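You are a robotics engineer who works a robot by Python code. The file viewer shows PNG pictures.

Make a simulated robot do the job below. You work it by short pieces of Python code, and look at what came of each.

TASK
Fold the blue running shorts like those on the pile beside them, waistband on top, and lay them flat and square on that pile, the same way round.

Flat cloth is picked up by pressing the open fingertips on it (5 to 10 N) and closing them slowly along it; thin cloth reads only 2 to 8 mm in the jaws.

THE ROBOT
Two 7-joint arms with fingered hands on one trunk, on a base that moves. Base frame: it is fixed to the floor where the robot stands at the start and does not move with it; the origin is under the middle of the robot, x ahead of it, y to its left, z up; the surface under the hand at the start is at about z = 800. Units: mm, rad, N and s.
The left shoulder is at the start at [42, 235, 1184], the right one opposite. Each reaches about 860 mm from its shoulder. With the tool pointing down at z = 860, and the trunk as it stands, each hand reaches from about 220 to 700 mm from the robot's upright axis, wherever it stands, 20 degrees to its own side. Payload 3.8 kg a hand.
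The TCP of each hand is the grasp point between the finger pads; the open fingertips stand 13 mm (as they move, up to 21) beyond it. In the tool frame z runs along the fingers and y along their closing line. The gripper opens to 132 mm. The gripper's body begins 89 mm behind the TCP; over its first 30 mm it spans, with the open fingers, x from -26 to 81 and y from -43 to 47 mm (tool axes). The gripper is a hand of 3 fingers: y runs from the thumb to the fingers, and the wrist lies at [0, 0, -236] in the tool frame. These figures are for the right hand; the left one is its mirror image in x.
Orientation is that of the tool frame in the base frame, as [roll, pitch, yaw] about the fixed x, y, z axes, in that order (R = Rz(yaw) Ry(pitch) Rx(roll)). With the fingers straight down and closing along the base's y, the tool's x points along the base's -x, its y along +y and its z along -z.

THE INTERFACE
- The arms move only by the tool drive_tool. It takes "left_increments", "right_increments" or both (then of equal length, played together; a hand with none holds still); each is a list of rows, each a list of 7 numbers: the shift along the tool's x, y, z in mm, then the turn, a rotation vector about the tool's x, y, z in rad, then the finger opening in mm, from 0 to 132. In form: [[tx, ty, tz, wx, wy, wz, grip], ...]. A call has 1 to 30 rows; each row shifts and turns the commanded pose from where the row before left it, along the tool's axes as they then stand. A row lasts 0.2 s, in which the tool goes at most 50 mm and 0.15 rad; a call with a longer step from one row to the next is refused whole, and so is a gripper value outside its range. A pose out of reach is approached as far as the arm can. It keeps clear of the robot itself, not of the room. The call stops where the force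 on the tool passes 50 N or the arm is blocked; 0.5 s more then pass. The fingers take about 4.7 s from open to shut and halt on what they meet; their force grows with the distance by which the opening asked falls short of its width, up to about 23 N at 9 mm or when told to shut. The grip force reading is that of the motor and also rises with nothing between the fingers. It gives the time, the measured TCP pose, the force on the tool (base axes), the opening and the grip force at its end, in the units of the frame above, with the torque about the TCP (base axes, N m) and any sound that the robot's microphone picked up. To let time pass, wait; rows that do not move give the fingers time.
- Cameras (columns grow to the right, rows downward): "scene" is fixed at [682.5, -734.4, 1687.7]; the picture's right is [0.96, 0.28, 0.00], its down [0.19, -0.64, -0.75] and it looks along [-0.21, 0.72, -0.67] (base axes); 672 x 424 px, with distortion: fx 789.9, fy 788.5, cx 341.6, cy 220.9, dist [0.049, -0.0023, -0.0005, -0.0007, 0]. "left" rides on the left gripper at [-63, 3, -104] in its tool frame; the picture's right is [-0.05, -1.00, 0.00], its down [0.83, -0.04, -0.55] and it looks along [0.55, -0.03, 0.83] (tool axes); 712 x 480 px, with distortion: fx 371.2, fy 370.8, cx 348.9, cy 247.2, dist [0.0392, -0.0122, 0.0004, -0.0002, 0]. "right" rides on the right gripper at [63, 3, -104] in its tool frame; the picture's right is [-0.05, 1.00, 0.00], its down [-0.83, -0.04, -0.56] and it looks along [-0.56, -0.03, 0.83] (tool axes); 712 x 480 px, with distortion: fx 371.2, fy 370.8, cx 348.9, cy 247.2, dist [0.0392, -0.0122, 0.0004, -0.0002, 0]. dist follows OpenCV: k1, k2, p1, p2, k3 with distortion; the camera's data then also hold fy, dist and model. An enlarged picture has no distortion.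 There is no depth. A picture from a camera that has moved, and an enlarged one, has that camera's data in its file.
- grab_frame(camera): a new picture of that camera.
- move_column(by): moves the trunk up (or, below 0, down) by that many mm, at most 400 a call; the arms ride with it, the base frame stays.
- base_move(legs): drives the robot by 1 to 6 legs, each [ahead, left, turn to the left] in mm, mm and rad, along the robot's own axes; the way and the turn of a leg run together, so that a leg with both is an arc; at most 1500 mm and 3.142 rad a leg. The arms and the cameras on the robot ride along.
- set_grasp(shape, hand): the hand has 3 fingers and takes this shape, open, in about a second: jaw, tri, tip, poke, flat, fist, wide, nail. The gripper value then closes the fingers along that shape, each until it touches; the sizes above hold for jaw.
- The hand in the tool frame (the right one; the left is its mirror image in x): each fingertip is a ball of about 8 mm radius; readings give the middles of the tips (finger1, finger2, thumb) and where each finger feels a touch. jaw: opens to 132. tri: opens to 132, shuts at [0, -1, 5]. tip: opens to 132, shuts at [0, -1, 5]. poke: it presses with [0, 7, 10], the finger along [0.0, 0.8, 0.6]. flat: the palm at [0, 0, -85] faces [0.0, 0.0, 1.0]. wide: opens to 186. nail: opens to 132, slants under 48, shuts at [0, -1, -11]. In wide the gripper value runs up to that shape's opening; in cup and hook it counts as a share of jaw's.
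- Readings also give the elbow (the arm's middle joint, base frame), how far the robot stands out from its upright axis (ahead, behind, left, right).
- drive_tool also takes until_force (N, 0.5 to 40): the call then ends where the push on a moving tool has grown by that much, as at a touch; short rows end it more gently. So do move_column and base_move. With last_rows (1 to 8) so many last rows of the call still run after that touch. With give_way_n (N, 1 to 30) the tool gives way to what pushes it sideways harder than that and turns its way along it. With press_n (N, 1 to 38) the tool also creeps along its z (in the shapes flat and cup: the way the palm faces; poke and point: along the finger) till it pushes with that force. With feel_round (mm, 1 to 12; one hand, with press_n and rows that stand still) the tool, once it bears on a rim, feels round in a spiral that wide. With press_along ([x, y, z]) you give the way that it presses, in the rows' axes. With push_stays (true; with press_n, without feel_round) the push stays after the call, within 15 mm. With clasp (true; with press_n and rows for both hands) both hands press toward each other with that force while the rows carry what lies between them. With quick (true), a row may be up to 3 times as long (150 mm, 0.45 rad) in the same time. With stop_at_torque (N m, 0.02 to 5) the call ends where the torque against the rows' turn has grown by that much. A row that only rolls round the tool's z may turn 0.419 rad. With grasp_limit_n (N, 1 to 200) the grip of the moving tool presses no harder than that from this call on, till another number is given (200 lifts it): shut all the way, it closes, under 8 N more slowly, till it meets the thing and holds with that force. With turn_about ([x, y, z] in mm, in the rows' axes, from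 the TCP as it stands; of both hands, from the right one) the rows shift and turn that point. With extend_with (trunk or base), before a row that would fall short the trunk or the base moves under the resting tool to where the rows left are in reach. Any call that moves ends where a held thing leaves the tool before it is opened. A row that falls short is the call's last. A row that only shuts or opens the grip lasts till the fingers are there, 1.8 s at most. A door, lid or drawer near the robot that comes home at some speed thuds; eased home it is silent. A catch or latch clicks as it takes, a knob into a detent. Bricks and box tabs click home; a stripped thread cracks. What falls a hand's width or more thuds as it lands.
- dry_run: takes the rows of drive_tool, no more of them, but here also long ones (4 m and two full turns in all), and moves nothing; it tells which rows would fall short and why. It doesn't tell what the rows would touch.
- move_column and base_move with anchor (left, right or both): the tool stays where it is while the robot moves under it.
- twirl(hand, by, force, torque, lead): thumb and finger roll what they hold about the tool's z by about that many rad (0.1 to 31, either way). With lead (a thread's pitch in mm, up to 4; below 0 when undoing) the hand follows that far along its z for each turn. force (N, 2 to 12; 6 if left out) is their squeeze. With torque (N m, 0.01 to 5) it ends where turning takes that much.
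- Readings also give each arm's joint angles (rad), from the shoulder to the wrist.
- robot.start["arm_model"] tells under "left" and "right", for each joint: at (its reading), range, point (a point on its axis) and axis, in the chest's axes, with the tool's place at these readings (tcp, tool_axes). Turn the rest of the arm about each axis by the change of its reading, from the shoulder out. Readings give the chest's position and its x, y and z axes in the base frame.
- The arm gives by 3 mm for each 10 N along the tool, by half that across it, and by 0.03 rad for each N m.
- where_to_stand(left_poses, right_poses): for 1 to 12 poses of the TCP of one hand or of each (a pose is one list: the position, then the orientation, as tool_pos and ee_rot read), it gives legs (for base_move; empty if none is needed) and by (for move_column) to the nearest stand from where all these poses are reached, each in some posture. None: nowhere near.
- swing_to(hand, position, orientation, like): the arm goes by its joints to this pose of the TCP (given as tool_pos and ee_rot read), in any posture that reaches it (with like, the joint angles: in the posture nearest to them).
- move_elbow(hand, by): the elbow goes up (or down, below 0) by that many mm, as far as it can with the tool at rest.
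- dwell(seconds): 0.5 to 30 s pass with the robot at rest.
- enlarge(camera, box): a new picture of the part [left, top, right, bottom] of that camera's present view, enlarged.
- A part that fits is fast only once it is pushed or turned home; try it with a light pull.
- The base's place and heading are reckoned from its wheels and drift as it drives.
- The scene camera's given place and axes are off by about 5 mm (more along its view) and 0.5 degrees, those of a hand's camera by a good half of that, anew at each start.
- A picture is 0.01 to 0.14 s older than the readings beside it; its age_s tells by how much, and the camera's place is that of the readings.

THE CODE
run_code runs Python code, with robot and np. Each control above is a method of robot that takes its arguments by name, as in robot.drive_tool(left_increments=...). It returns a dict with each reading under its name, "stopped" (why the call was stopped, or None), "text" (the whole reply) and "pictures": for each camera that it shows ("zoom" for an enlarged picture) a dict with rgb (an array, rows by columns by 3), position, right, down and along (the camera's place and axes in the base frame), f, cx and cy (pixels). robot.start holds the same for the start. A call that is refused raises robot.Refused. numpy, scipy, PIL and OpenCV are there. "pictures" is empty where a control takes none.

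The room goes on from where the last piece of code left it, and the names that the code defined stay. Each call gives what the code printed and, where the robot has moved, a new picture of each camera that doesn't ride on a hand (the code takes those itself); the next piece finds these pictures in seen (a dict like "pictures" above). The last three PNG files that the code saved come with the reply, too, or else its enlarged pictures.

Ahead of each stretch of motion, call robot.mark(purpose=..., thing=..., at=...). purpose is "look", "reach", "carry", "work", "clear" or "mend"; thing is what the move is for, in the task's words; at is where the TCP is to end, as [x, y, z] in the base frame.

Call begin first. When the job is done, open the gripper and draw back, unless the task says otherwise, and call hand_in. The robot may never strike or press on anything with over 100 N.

Request:
begin()

```text
The code runs in /workdir/runs/start0.
time_s: 0.0
left_tool_pos: [486.3, 215.7, 1057.1]
left_ee_rot: [-3.14, 0.005, 3.138]
left_contact_force: [0.0, 0.0, 0.0]
left_torque: [0.0, 0.0, 0.0]
left_width: 131.8
left_finger_force: 0.0
left_shape: jaw
left_fingertips: [[-11.5, 74.7, 5.2], [12.5, 74.2, 5.9], [0.6, -75.0, 3.5]]
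left_joint angles: [1.813, 1.175, -1.29, 1.689, -1.323, 1.642, -0.648]
left_elbow: [284.0, 435.8, 1262.9]
right_tool_pos: [504.5, -214.4, 996.9]
right_ee_rot: [-3.14, -0.009, -3.14]
right_contact_force: [0.0, 0.0, 0.0]
right_torque: [0.0, 0.0, 0.0]
right_width: 131.8
right_finger_force: 0.0
right_shape: jaw
right_fingertips: [[12.4, 74.8, 5.4], [-11.8, 73.8, 5.1], [0.2, -75.2, 3.9]]
right_joint angles: [1.477, 1.025, -0.948, 1.63, -1.583, 1.778, 2.482]
right_elbow: [304.2, -426.0, 1173.9]
trunk travel left (down, up): [-464.0, 18.0]
robot x, y, heading: [-0.2, -1.6, 0.002]
stands out: [570.0, 280.0, 510.0, 500.0]
chest position: [-1.5, -0.2, 1168.4]
chest axes: [[0.9784, 0.0, -0.2067], [0.0, 1.0, 0.0], [0.2067, 0.0, 0.9784]]
at 0 s; pictures: scene
```

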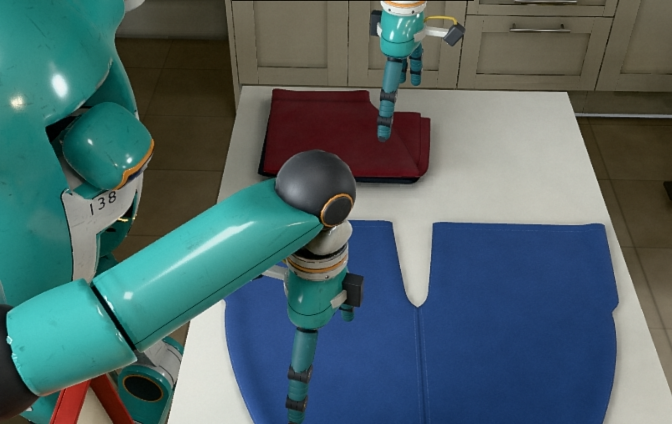

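```python
from PIL import Image
import cv2
print(robot.start.keys())
for k,v in robot.start['pictures'].items():
    print(k,{a:b for a,b in v.items() if a!='rgb'})
P={}
for c in ['left','right','scene']:
    r=robot.grab_frame(camera=c)
    p=r['pictures'][c];P[c]=p
    print(c,{a:b for a,b in p.items() if a!='rgb'})
    Image.fromarray(p['rgb']).resize((p['rgb'].shape[1]*2,p['rgb'].shape[0]*2),Image.LANCZOS).save(f'{c}0.png')
print(robot.start['arm_model'])
```

```text
dict_keys(['stopped', 'text', 'time_s', 'left_tool_pos', 'left_ee_rot', 'left_contact_force', 'left_torque', 'left_width', 'left_finger_force', 'left_shape', 'left_fingertips', 'left_joint angles', 'left_elbow', 'right_tool_pos', 'right_ee_rot', 'right_contact_force', 'right_torque', 'right_width', 'right_finger_force', 'right_shape', 'right_fingertips', 'right_joint angles', 'right_elbow', 'trunk travel left (down, up)', 'robot x, y, heading', 'stands out', 'chest position', 'chest axes', 'pictures', 'arm_model'])
scene {'position': array([ 682.5, -734.4, 1687.7]), 'right': array([0.9594, 0.2821, 0.    ]), 'down': array([ 0.1878, -0.6387, -0.7462]), 'along': array([-0.2105,  0.7159, -0.6657]), 'f': 789.9, 'cx': 341.6, 'cy': 220.9, 'fy': 788.5, 'dist': array([ 0.049 , -0.0023, -0.0005, -0.0007,  0.    ]), 'model': 'radial', 'age_s': 0.122}
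right {'position': array([ 442.3, -210.6, 1100.6]), 'right': array([ 0.0509,  0.9987, -0.0015]), 'down': array([ 0.8341, -0.0417,  0.55  ]), 'along': array([ 0.5492, -0.0292, -0.8352]), 'f': 371.2, 'cx': 348.9, 'cy': 247.2, 'fy': 370.8, 'dist': array([ 0.0392, -0.0122,  0.0004, -0.0002,  0.    ]), 'model': 'radial', 'age_s': 0.048}
left {'position': array([ 548.9,  219.6, 1161.5]), 'right': array([ 0.0488, -0.9988,  0.0028]), 'down': array([-0.8347, -0.0392,  0.5494]), 'along': array([-0.5486, -0.0291, -0.8355]), 'f': 371.2, 'cx': 348.9, 'cy': 247.2, 'fy': 370.8, 'dist': array([ 0.0392, -0.0122,  0.0004, -0.0002,  0.    ]), 'model': 'radial', 'age_s': 0.033}
left {'position': array([ 548.9,  219.6, 1161.5]), 'right': array([ 0.0488, -0.9988,  0.0028]), 'down': array([-0.8347, -0.0392,  0.5494]), 'along': array([-0.5486, -0.0291, -0.8355]), 'f': 371.2, 'cx': 348.9, 'cy': 247.2, 'fy': 370.8, 'dist': array([ 0.0392, -0.0122,  0.0004, -0.0002,  0.    ]), 'model': 'radial', 'age_s': 0.033}
right {'position': array([ 442.3, -210.6, 1100.6]), 'right': array([ 0.0509,  0.9987, -0.0015]), 'down': array([ 0.8341, -0.0417,  0.55  ]), 'along': array([ 0.5492, -0.0292, -0.8352]), 'f': 371.2, 'cx': 348.9, 'cy': 247.2, 'fy': 370.8, 'dist': array([ 0.0392, -0.0122,  0.0004, -0.0002,  0.    ]), 'model': 'radial', 'age_s': 0.048}
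scene {'position': array([ 682.5, -734.4, 1687.7]), 'right': array([0.9594, 0.2821, 0.    ]), 'down': array([ 0.1878, -0.6387, -0.7462]), 'along': array([-0.2105,  0.7159, -0.6657]), 'f': 789.9, 'cx': 341.6, 'cy': 220.9, 'fy': 788.5, 'dist': array([ 0.049 , -0.0023, -0.0005, -0.0007,  0.    ]), 'model': 'radial', 'age_s': 0.122}
{'left': {'at': [1.81375, 1.17461, -1.28997, 1.68913, -1.32244, 1.64166, -0.64822], 'range': [[-1.15192, 2.96706], [-0.40143, 2.56563], [-2.56563, 2.56563], [0.03491, 2.51327], [-2.86234, 2.86234], [-2.00713, 2.00713], [-3.00197, 3.00197]], 'point': [[20.0, 173.9, 0.0], [39.8, 235.4, 24.2], [100.0, 301.9, 60.4], [259.7, 435.8, 152.0], [334.6, 377.6, 182.8], [450.1, 216.3, 222.9], [461.8, 216.2, 169.2]], 'axis': [[0.0, -0.9553, -0.2955], [-0.2406, -0.2868, 0.9273], [-0.6224, -0.6875, -0.3741], [0.4376, 0.0907, -0.8946], [-0.5709, 0.7967, -0.1984], [0.781, 0.6015, 0.1681], [-0.2123, 0.0025, 0.9772]], 'slides': [False, False, False, False, False, False, False], 'tcp': [500.3, 215.7, -8.0], 'tool_axes': [[-0.9772, 0.0029, -0.2123], [0.0033, 1.0, -0.0018], [0.2123, -0.0025, -0.9772]]}, 'right': {'at': [1.47672, 1.02451, -0.94719, 1.62944, -1.58214, 1.77779, 2.48221], 'range': [[-1.15192, 2.96706], [-0.40143, 2.56563], [-2.56563, 2.56563], [0.03491, 2.51327], [-2.86234, 2.86234], [-2.00713, 2.00713], [-3.00197, 3.00197]], 'point': [[20.0, -173.9, 0.0], [40.3, -237.5, 17.7], [112.4, -300.7, 30.1], [298.1, -426.5, 68.8], [373.1, -370.8, 103.6], [483.6, -214.0, 168.2], [494.5, -214.1, 114.3]], 'axis': [[0.0, -0.9553, 0.2955], [-0.094, -0.2942, -0.9511], [0.7455, -0.654, 0.1287], [-0.309, -0.1681, 0.9361], [0.5458, 0.7746, 0.3193], [-0.7752, 0.6115, -0.1583], [0.1989, -0.0015, -0.98]], 'slides': [False, False, False, False, False, False, False], 'tcp': [530.6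, -214.3, -63.4], 'tool_axes': [[-0.98, -0.0015, -0.1989], [-0.0011, 1.0, -0.0017], [0.1989, -0.0015, -0.98]]}}
at 0 s; pictures: left0.png, right0.png, scene0.png
```

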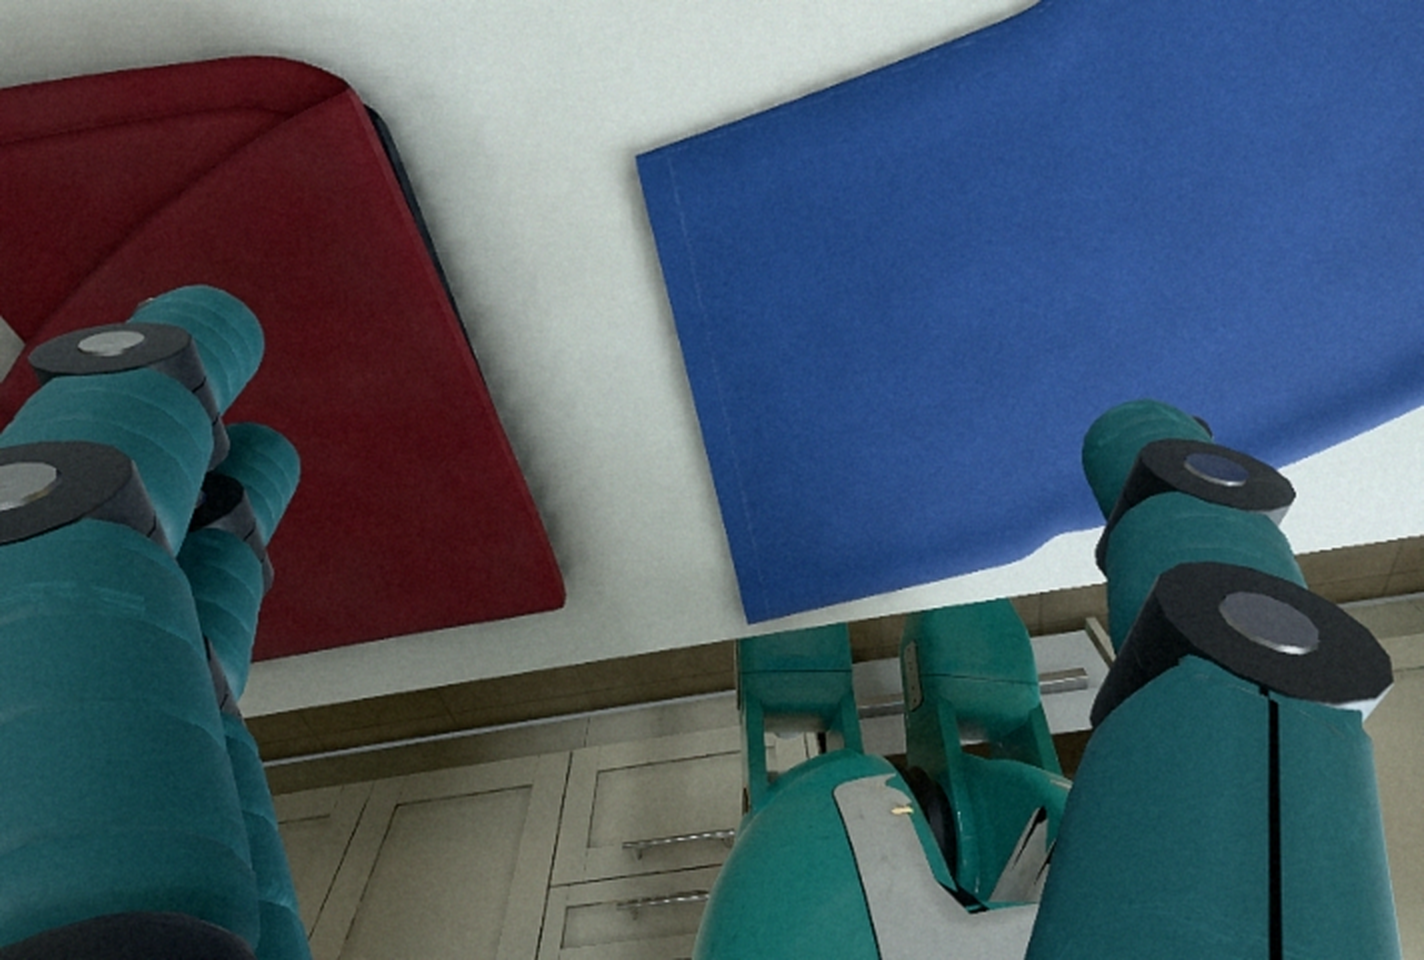

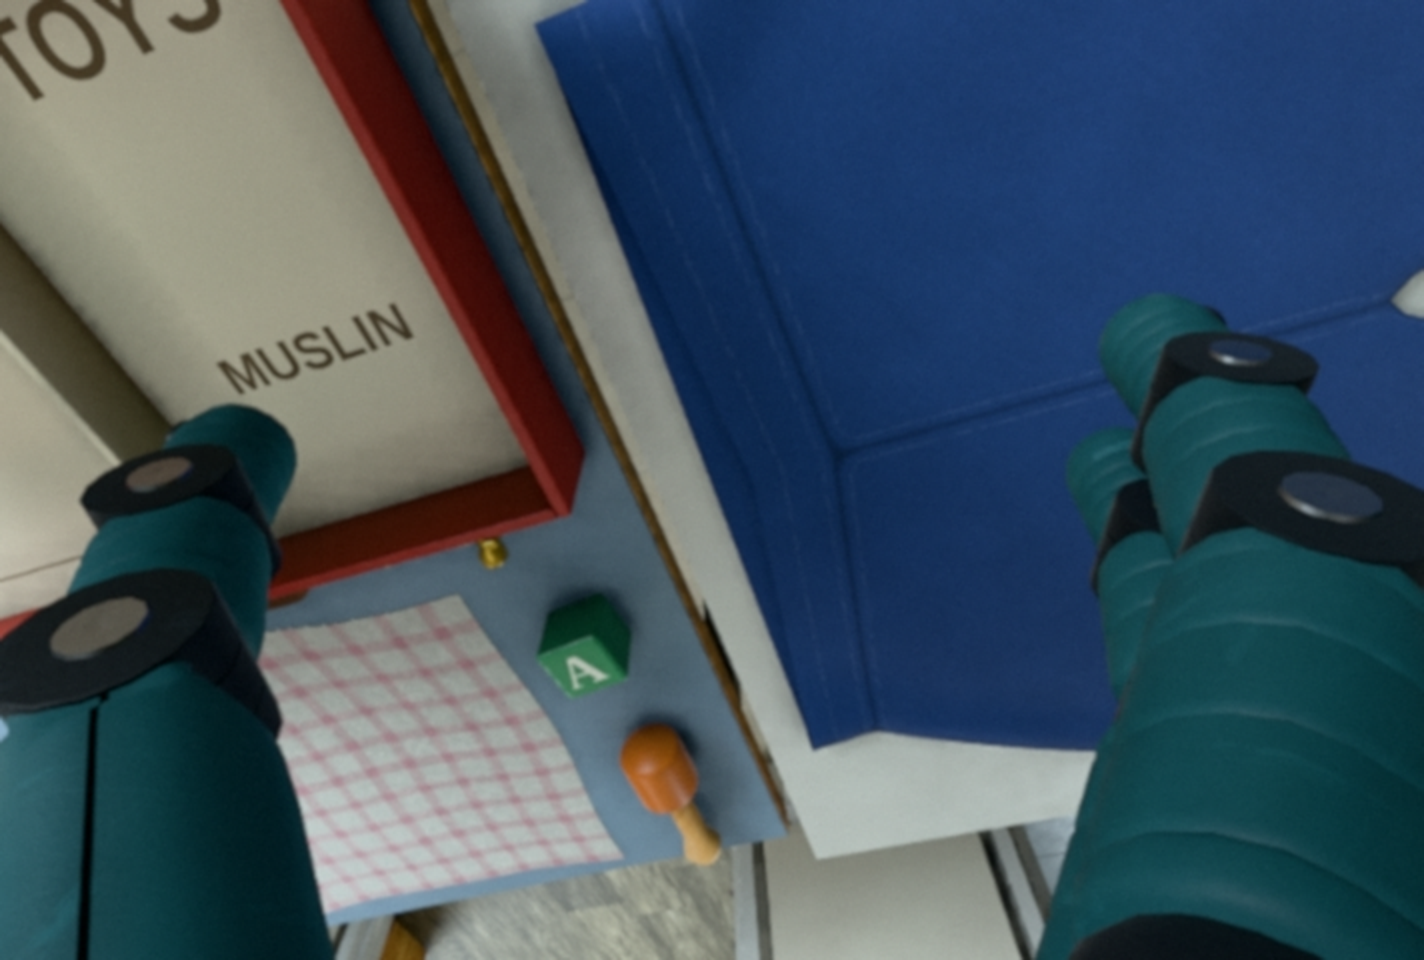

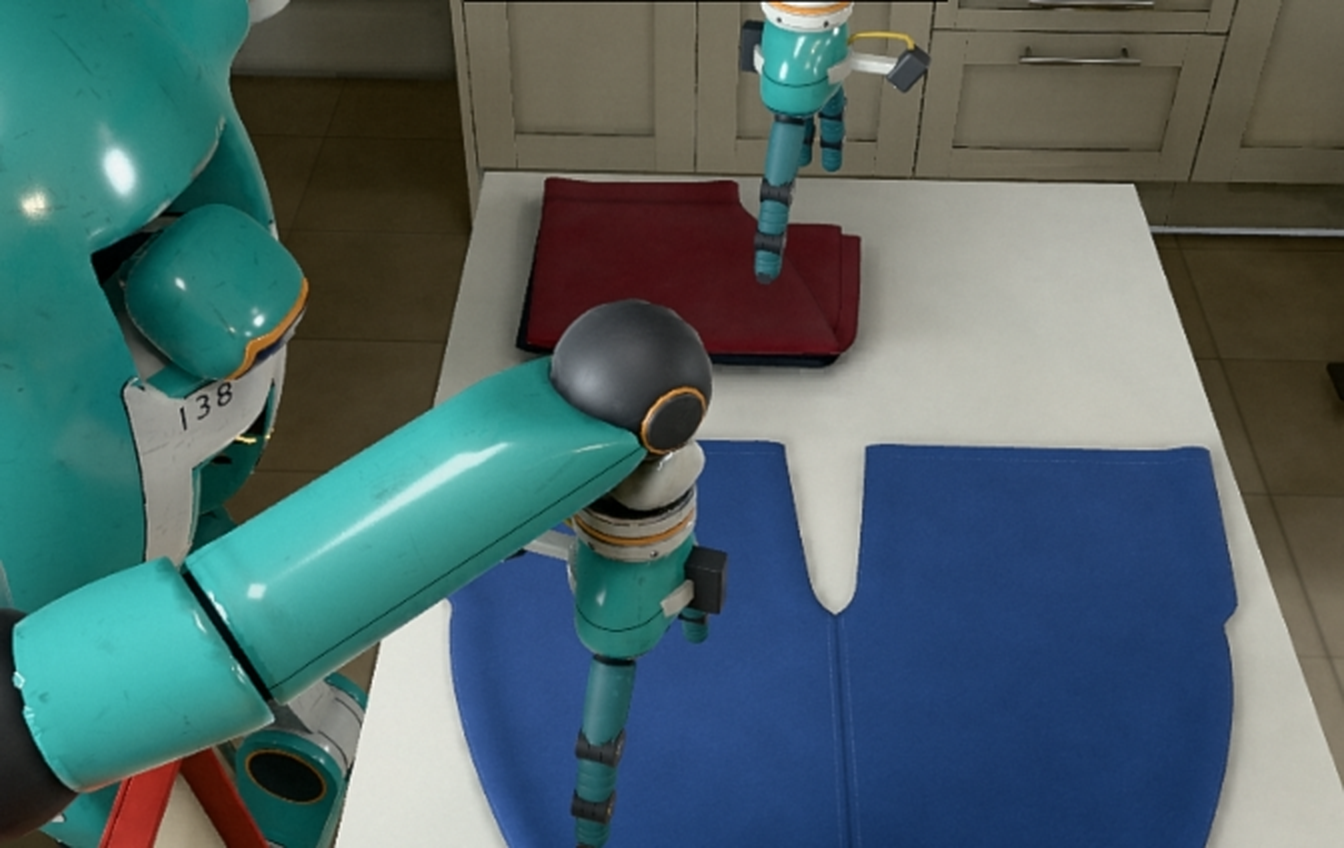

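```python
def proj(p,X):
    X=np.asarray(X,float); d=X-p['position']
    x=d@p['right']; y=d@p['down']; z=d@p['along']
    x=x/z;y=y/z
    D=p.get('dist',None)
    if D is not None:
        k1,k2,p1,p2,k3=D; r2=x*x+y*y; f=1+k1*r2+k2*r2*r2+k3*r2**3
        x,y=x*f+2*p1*x*y+p2*(r2+2*x*x), y*f+p1*(r2+2*y*y)+2*p2*x*y
        bad=(r2>2.2)|(z<=0)
    else: bad=z<=0
    u=p['f']*x+p['cx']; v=p.get('fy',p['f'])*y+p['cy']
    u=np.where(bad,-1e4,u)
    return np.stack([u,v],-1)
def ray(p,u,v):
    K=np.array([[p['f'],0,p['cx']],[0,p.get('fy',p['f']),p['cy']],[0,0,1]])
    D=p.get('dist',None)
    xy=cv2.undistortPoints(np.array([[[u,v]]],float),K,None if D is None else np.array(D,float))[0,0]
    d=xy[0]*p['right']+xy[1]*p['down']+p['along']
    return d/np.linalg.norm(d)
def hit(p,u,v,z=800):
    d=ray(p,u,v); t=(z-p['position'][2])/d[2]
    return p['position']+t*d
def ortho(p,z=800,xr=(100,1050),yr=(-500,650),s=1.0,grid=True,gain=1.0):
    # columns: x increasing to right, rows: y decreasing
    xs=np.arange(xr[0],xr[1],1/s); ys=np.arange(yr[1],yr[0],-1/s)
    Xg,Yg=np.meshgrid(xs,ys)
    uv=proj(p,np.stack([Xg,Yg,np.full_like(Xg,z)],-1)).astype(np.float32)
    im=cv2.remap(p['rgb'],uv[...,0],uv[...,1],cv2.INTER_CUBIC)
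    im=np.clip(im*gain,0,255).astype(np.uint8)
    if grid:
        ov=im.copy()
        for x in range(int(np.ceil(xr[0]/50))*50,xr[1],50):
            c=int((x-xr[0])*s); cv2.line(ov,(c,0),(c,im.shape[0]),(255,255,0),1)
        for y in range(int(np.ceil(yr[0]/50))*50,yr[1],50):
            c=int((yr[1]-y)*s); cv2.line(ov,(0,c),(im.shape[1],c),(255,255,0),1)
        im=cv2.addWeighted(im,0.8,ov,0.2,0)
        for x in range(int(np.ceil(xr[0]/100))*100,xr[1],100):
            cv2.putText(im,str(x),(int((x-xr[0])*s)+2,12),0,0.45,(255,60,60),1)
        for y in range(int(np.ceil(yr[0]/100))*100,yr[1],100):
            cv2.putText(im,str(y),(2,int((yr[1]-y)*s)-2),0,0.45,(255,60,60),1)
    return im
def save(im,n): Image.fromarray(im).save(n)
save(ortho(P['scene']),'o_scene.png')
a=ortho(P['left']); b=ortho(P['right'])
save(np.hstack([a,b]),'o_hands.png')
r=robot.enlarge(camera='scene',box=[245,75,445,200])
Z=r['pictures']['zoom']; print(Z['rgb'].shape)
z=(255*(Z['rgb']/255.)**0.6).astype(np.uint8)
save(cv2.resize(z,None,fx=2,fy=2,interpolation=cv2.INTER_CUBIC),'z.png')
```

```text
(422, 672, 3)
at 0 s; pictures: o_scene.png, o_hands.png, z.png
```

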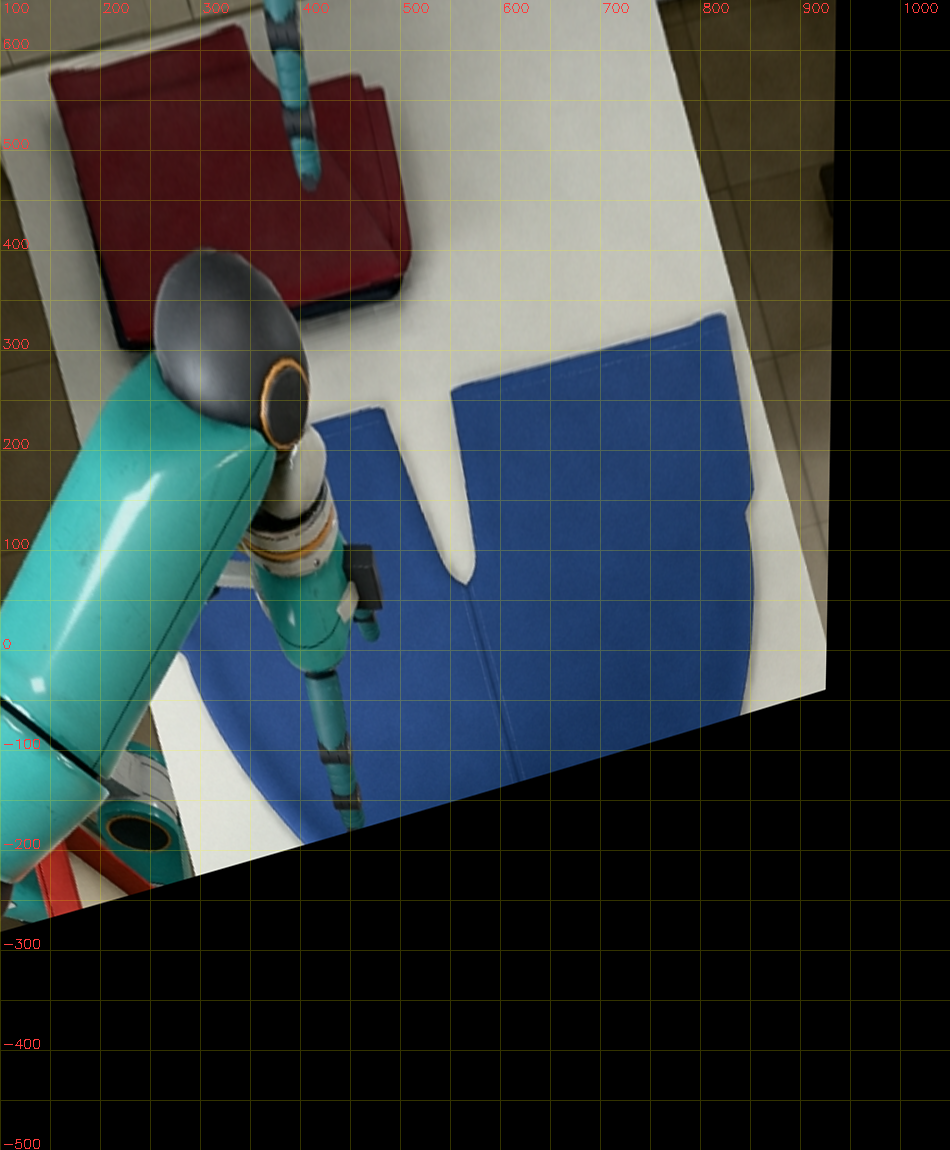

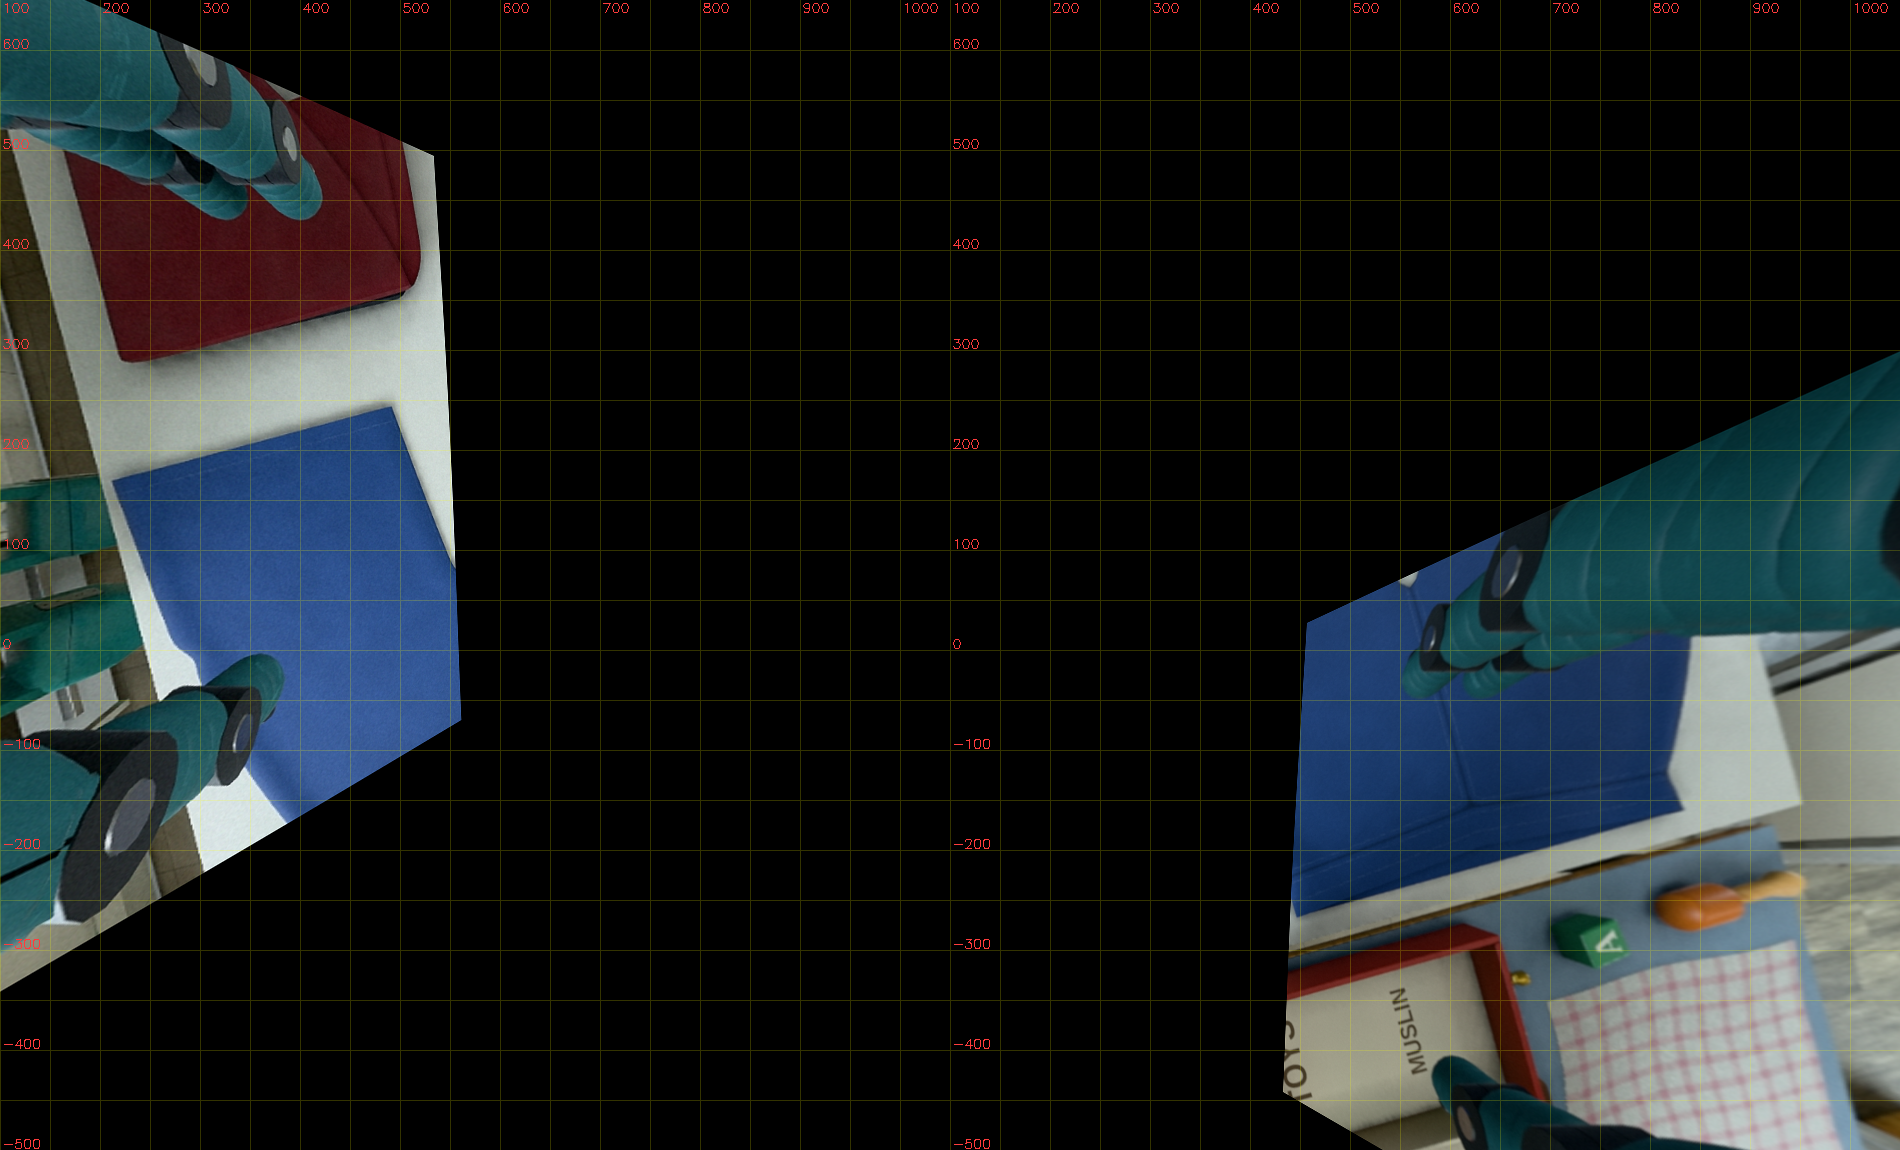

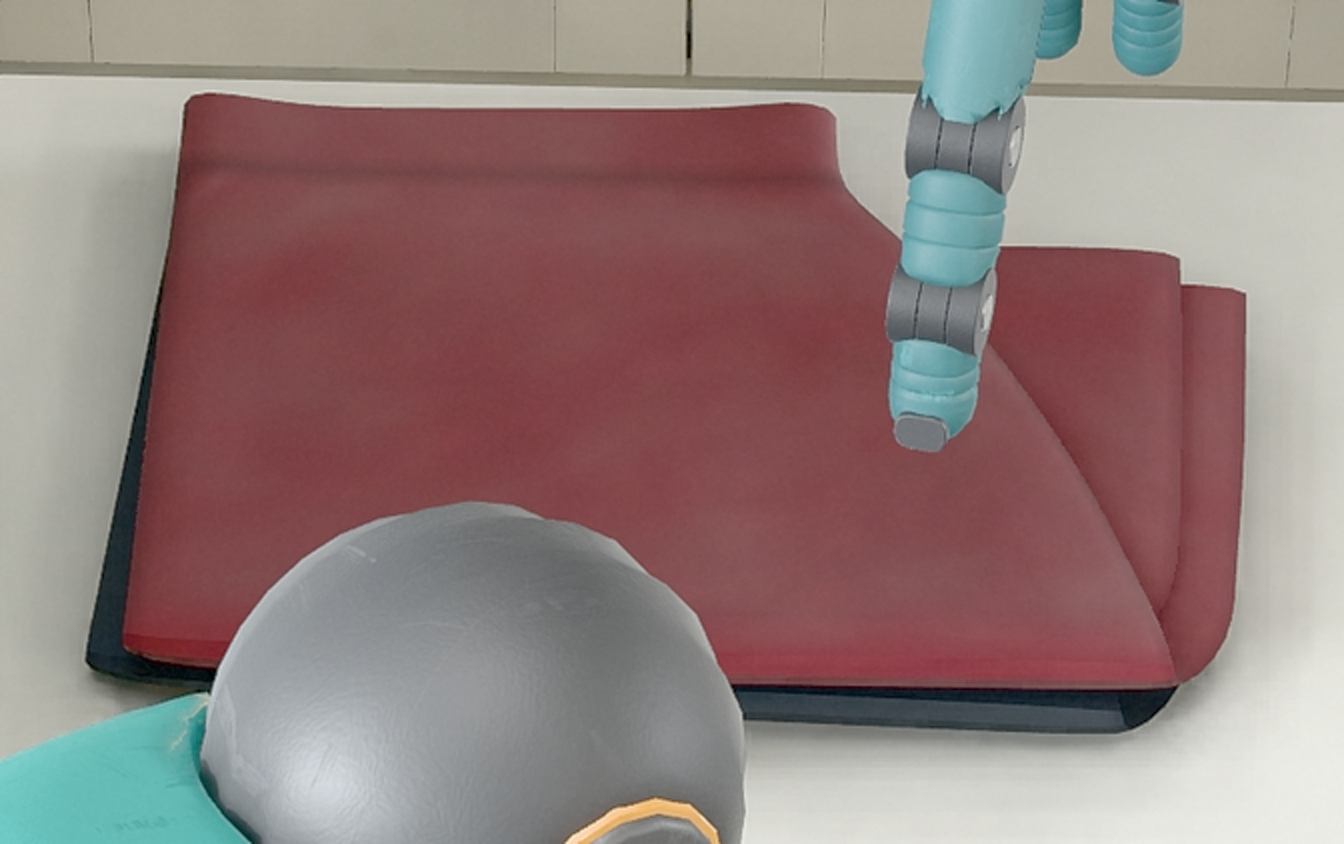

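```python
def zoom(cam,box,name=None,g=0.7,sc=2):
    r=robot.enlarge(camera=cam,box=box); Z=r['pictures']['zoom']
    if name:
        z=(255*(Z['rgb']/255.)**g).astype(np.uint8)
        save(cv2.resize(z,None,fx=sc,fy=sc,interpolation=cv2.INTER_CUBIC),name)
    return Z
Zp=Z
Z1=zoom('right',[240,0,560,420],'z1.png')
Z2=zoom('left',[0,0,400,340],'z2.png')
Z3=zoom('scene',[330,200,660,424],'z3.png')
for z in (Z1,Z2,Z3): print(z['rgb'].shape,z['f'])
```

```text
(481, 712, 3) 429.8
(481, 712, 3) 530.6
(422, 672, 3) 1491.0
at 0 s; pictures: z1.png, z2.png, z3.png
```

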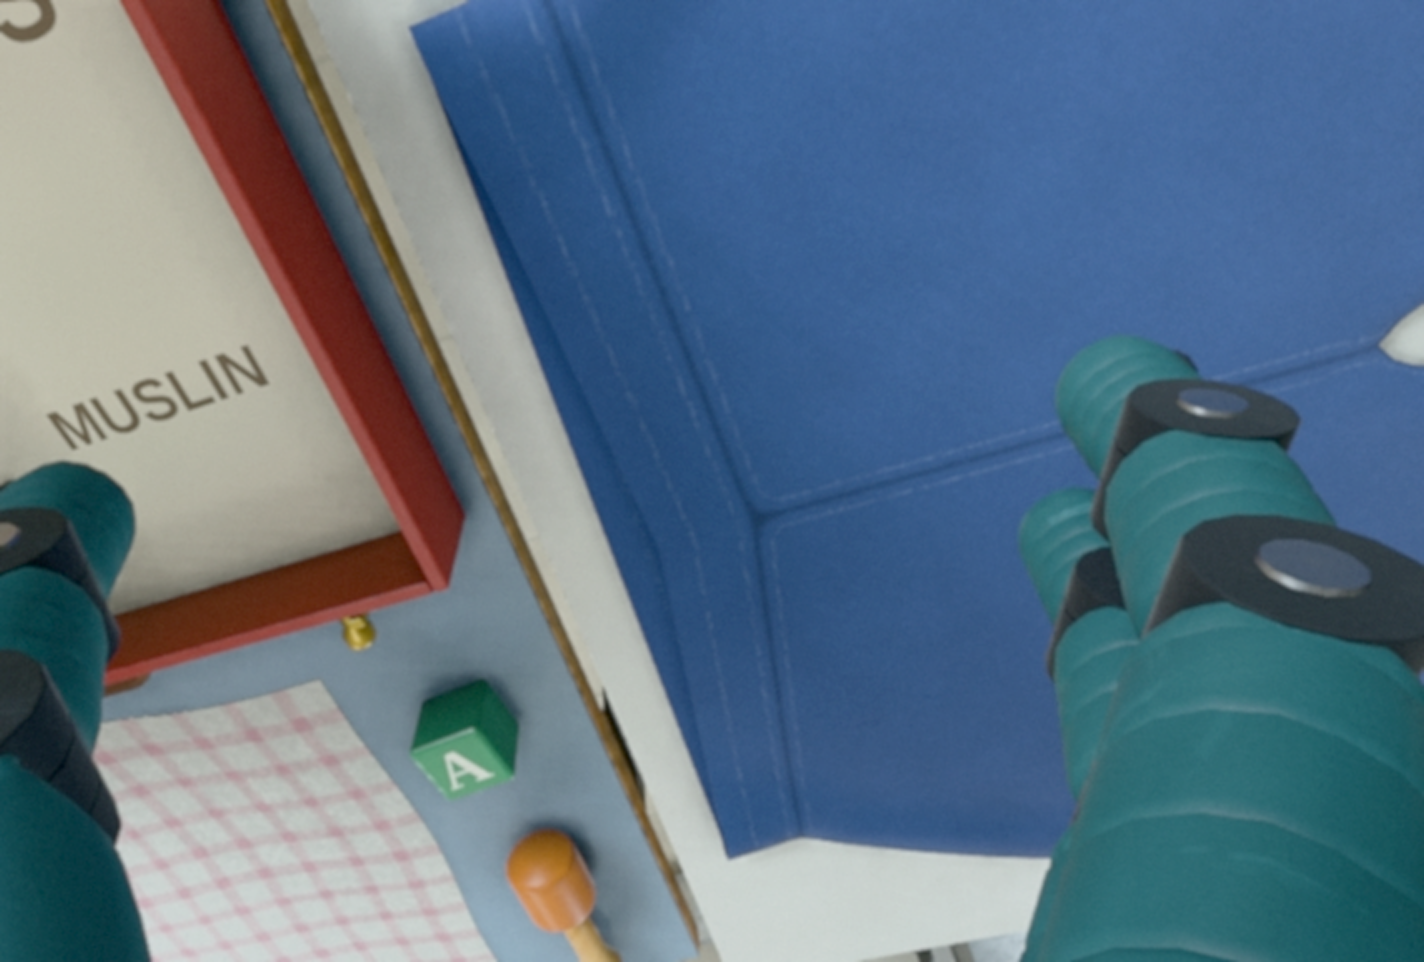

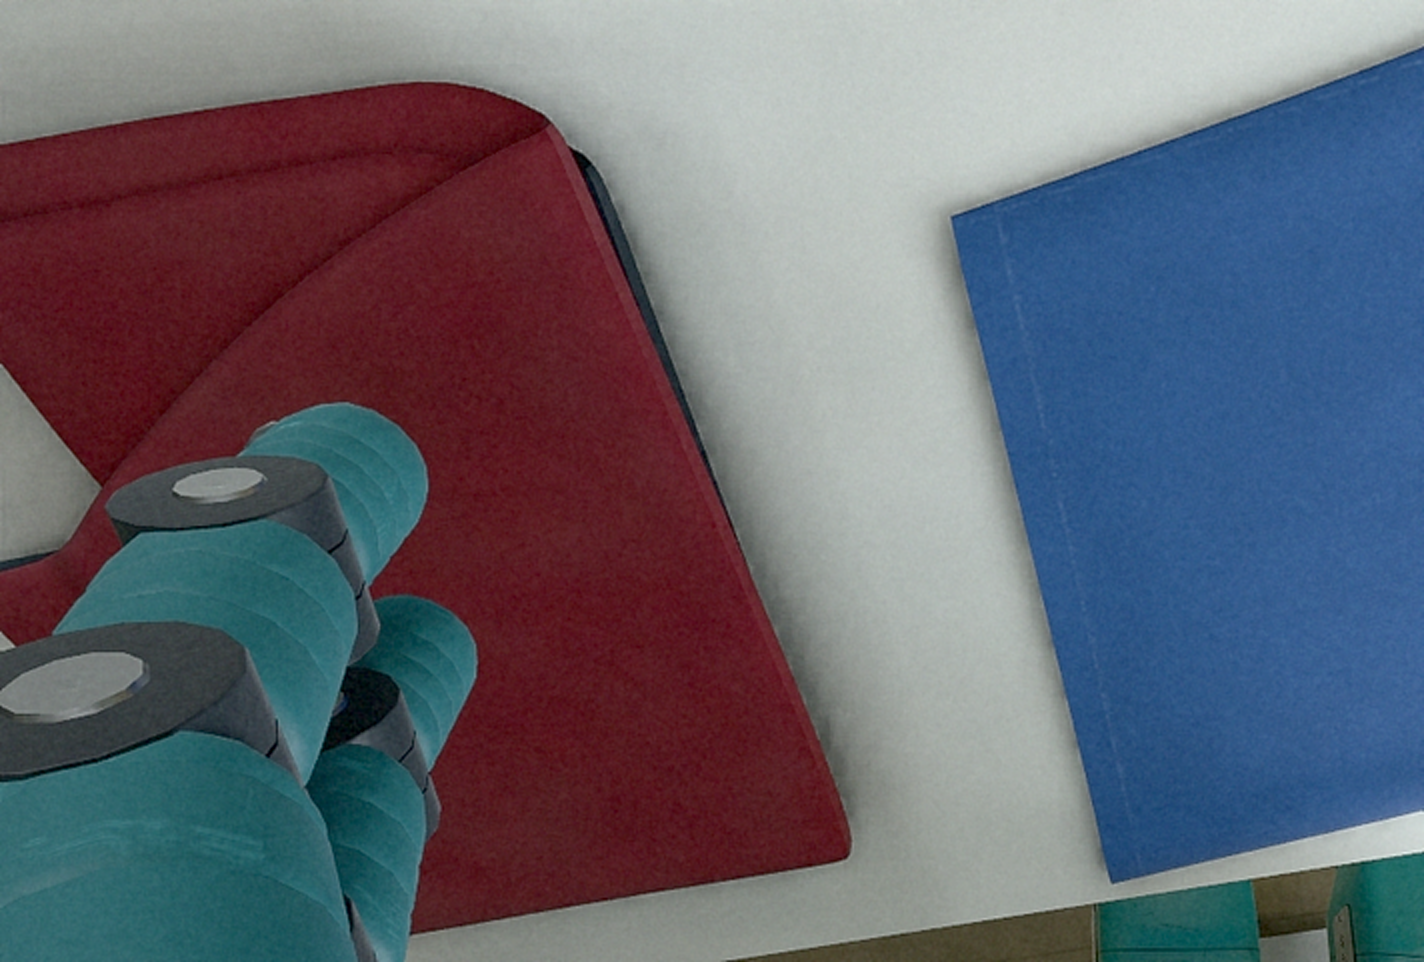

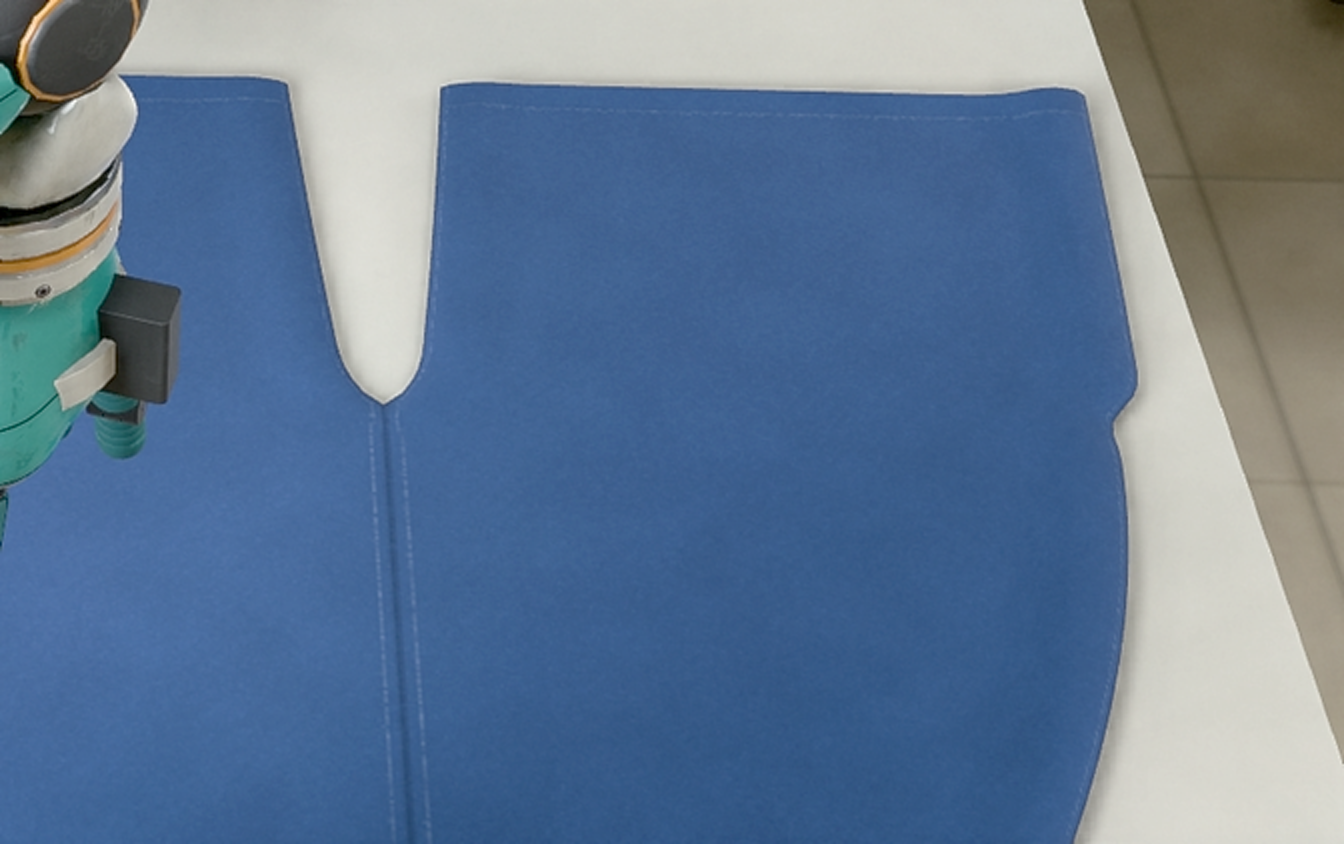

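```python
def tri(obs):
    A=np.zeros((3,3));b=np.zeros(3)
    for p,u,v in obs:
        d=ray(p,u,v);M=np.eye(3)-np.outer(d,d);A+=M;b+=M@p['position']
    X=np.linalg.solve(A,b)
    e=[np.linalg.norm((np.eye(3)-np.outer(ray(p,u,v),ray(p,u,v)))@(X-p['position'])) for p,u,v in obs]
    return X.round(1),np.round(e,1)
h=lambda a:(a-0.5)/2
print('inner hem corner',tri([(Z2,h(951),h(217)),(Z3,h(288),h(84))]))
print('crotch',tri([(Z1,h(1380),h(345)),(Z3,h(384),h(405))]))
print('pile crease far',tri([(Z2,h(547),h(122)),(Zp,h(1175),h(682))]))
print('pile crease near',tri([(Z2,h(848),h(856)),(Zp,h(124),h(645))]))
print('pile waist neck',tri([(Z2,h(60),h(550)),(Zp,h(845),h(190))]))
# table edges
for n,p,pts in [('near edge L',P['left'],[(250,715),(1420,538)]),('near edge S',P['scene'],[(485,173),(337,846)]),('far edge S',P['scene'],[(1134,184),(1342,806)]),('left edge S',P['scene'],[(485,173),(1134,184)]),('right edge R',P['right'],[(440,0),(817,858)])]:
    q=[hit(p,h(a),h(b)) for a,b in pts]; d=q[1]-q[0]
    print(n,np.round(q,0).tolist(),np.degrees(np.arctan2(d[1],d[0]))%90)
TH=np.radians(15.0)
U=np.array([np.cos(TH),np.sin(TH),0]);V=np.array([-np.sin(TH),np.cos(TH),0]);W=np.array([0,0,1.])
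def T(X): X=np.asarray(X,float); return np.stack([X@U,X@V,X@W],-1)
def B(u,v,z): return u*U+v*V+z*W
def orthoT(p,z=805,ur=(180,960),vr=(-450,600),s=1.0,g=0.8,grid=True):
    us=np.arange(ur[0],ur[1],1/s); vs=np.arange(vr[1],vr[0],-1/s)
    Ug,Vg=np.meshgrid(us,vs)
    X=Ug[...,None]*U+Vg[...,None]*V+z*W
    uv=proj(p,X).astype(np.float32)
    im=cv2.remap(p['rgb'],uv[...,0],uv[...,1],cv2.INTER_CUBIC)
    im=(255*(im/255.)**g).astype(np.uint8)
    if grid:
        ov=im.copy()
        for x in range(int(np.ceil(ur[0]/50))*50,ur[1],50):
            c=int((x-ur[0])*s); cv2.line(ov,(c,0),(c,im.shape[0]),(255,255,0),1)
        for y in range(int(np.ceil(vr[0]/50))*50,vr[1],50):
            c=int((vr[1]-y)*s); cv2.line(ov,(0,c),(im.shape[1],c),(255,255,0),1)
        im=cv2.addWeighted(im,0.8,ov,0.2,0)
        for x in range(int(np.ceil(ur[0]/100))*100,ur[1],100):
            cv2.putText(im,str(x),(int((x-ur[0])*s)+2,12),0,0.45,(255,60,60),1)
        for y in range(int(np.ceil(vr[0]/100))*100,vr[1],100):
            cv2.putText(im,str(y),(2,int((vr[1]-y)*s)-2),0,0.45,(255,60,60),1)
    return im
save(np.hstack([orthoT(P['scene']),orthoT(P['left']),orthoT(P['right'])]),'o.png')
```

```text
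inner hem corner (array([487. , 243.9, 797.3]), array([3.3, 3.3]))
crotch (array([564.7,  76. , 787.4]), array([0.6, 0.6]))
pile crease far (array([509.1, 358.9, 814.2]), array([3.6, 3.6]))
pile crease near (array([238.9, 286.2, 820.7]), array([1.5, 1.5]))
pile waist neck (array([361. , 571.1, 805.6]), array([2., 2.]))
near edge L [[110.0, 515.0, 800.0], [301.0, -222.0, 800.0]] 14.547620781079857
near edge S [[85.0, 566.0, 800.0], [297.0, -224.0, 800.0]] 15.012669552016817
far edge S [[733.0, 734.0, 800.0], [925.0, -6.0, 800.0]] 14.535057085473667
left edge S [[85.0, 566.0, 800.0], [733.0, 734.0, 800.0]] 14.47139955249224
right edge R [[438.0, -297.0, 800.0], [951.0, -153.0, 800.0]] 15.684085417165715
at 0 s; pictures: none, as the robot has not moved
```

View /workdir/runs/start0/o.png

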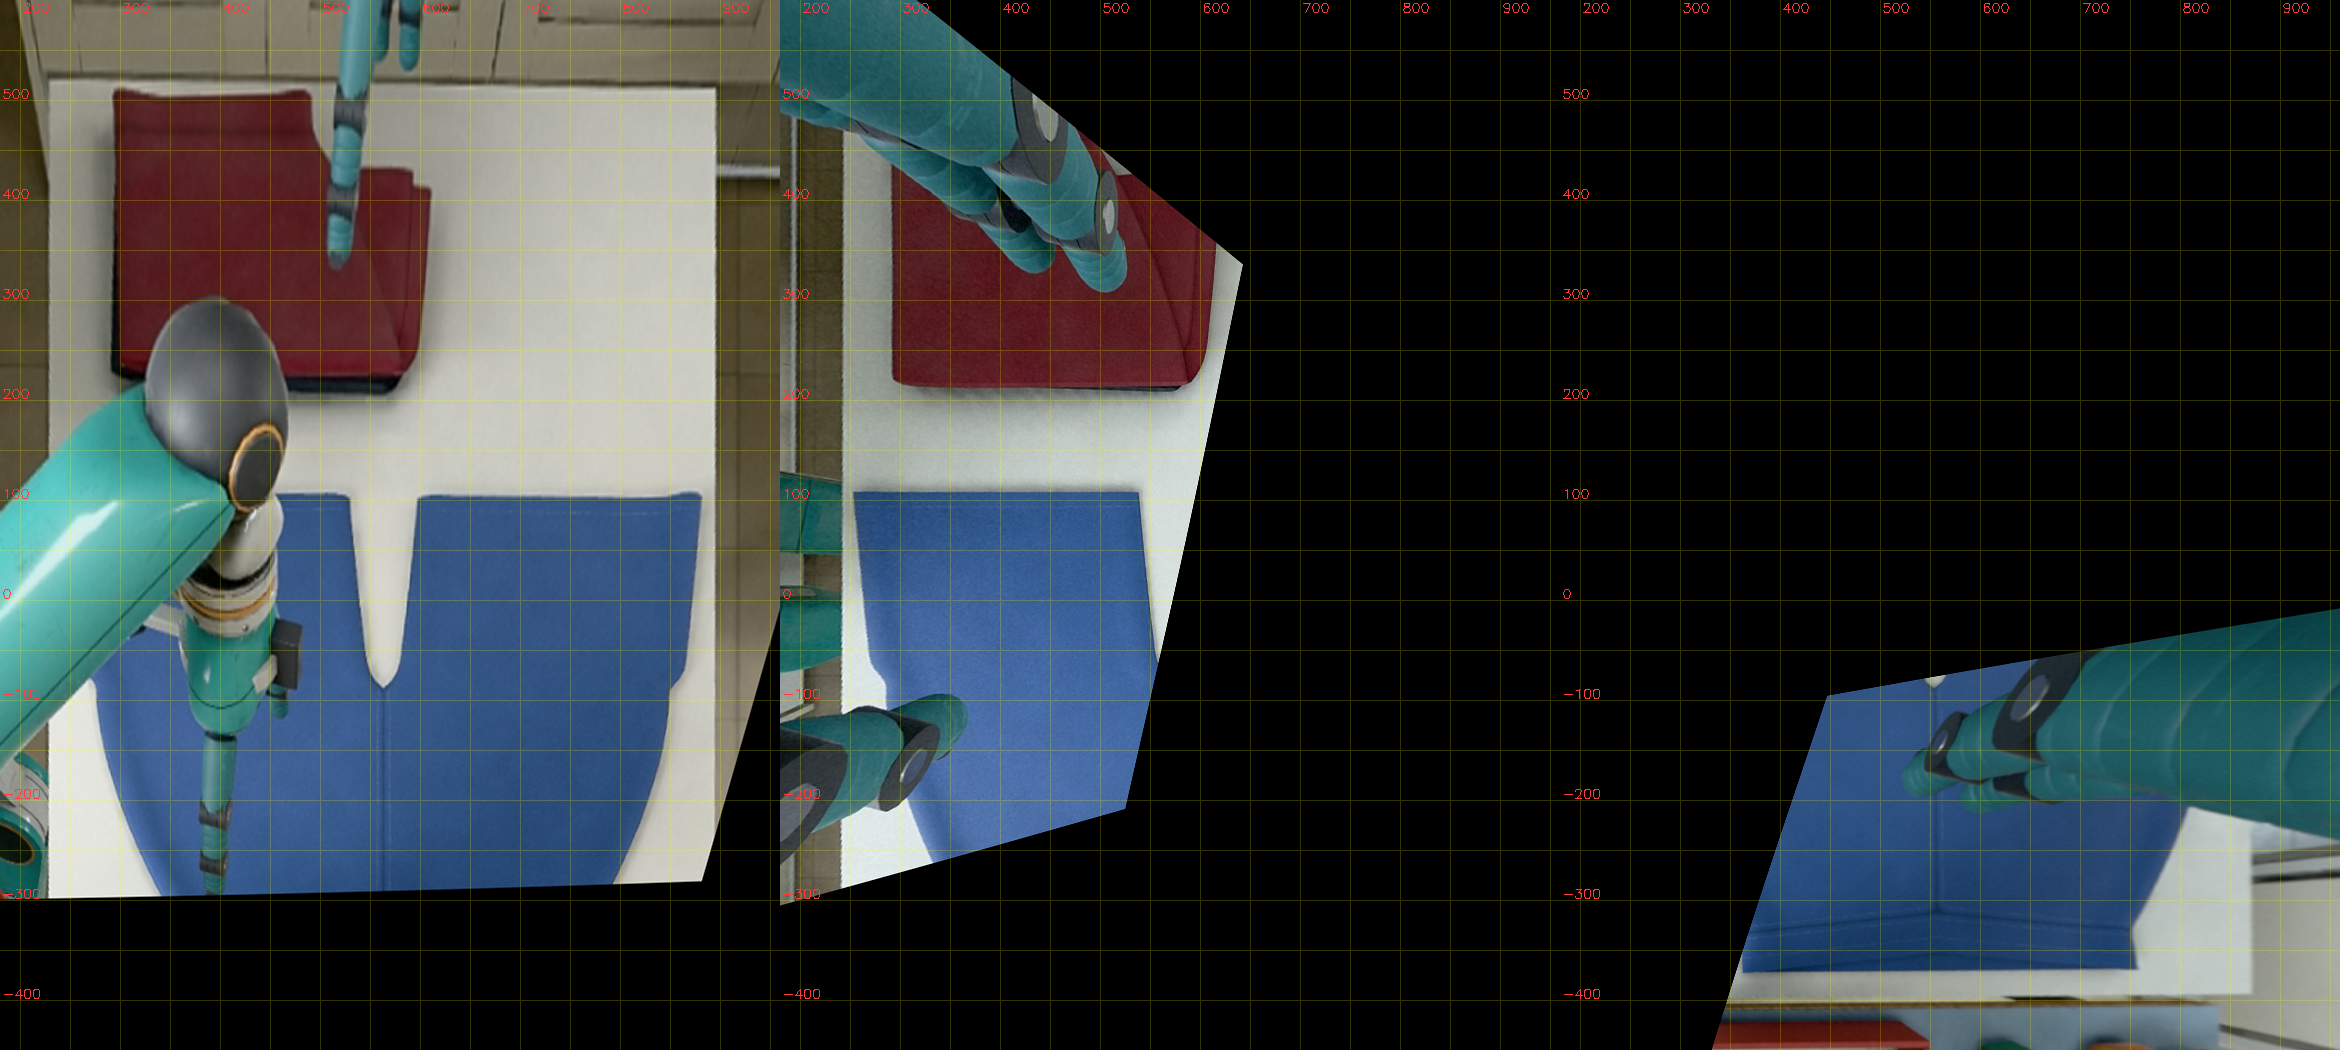

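```python
from scipy.spatial.transform import Rotation as Rot
def Rm(e): return Rot.from_euler('xyz',e).as_matrix()
def eul(R): return Rot.from_matrix(R).as_euler('xyz')
def frame(ydir,zdir):
    z=np.array(zdir,float);z/=np.linalg.norm(z); y=np.array(ydir,float); y-=z*(y@z); y/=np.linalg.norm(y)
    return np.stack([np.cross(y,z),y,z],1)
def pose(p,R): return list(map(float,p))+list(map(float,eul(R)))
for tilt in (0,20,40):
    t=np.radians(tilt)
    zd=np.sin(t)*U-np.cos(t)*W
    for s in (1,-1):
        R=frame(s*U,zd)
        r=robot.where_to_stand(left_poses=[pose(B(850,70,815),R)],right_poses=[pose(B(740,-340,815),R)])
        print(tilt,s,r['text'])
Z4=zoom('scene',[0,290,210,424],'z4.png')
Z5=zoom('left',[300,250,712,480],'z5.png')
Z6=zoom('right',[0,0,400,480],'z6.png')
```

```text
0 1 legs: [[1125.0, 150.0, 0.0]]
by: 0.0
0 -1 legs: [[1125.0, 150.0, 0.0]]
by: 0.0
20 1 legs: [[1125.0, 150.0, 0.0]]
by: 0.0
20 -1 legs: [[1125.0, 150.0, 0.0]]
by: 0.0
40 1 legs: [[75.0, 0.0, 0.0]]
by: -100.0
40 -1 legs: [[75.0, 0.0, 0.0]]
by: -100.0
at 0 s; pictures: scene, z4.png, z5.png, z6.png
```

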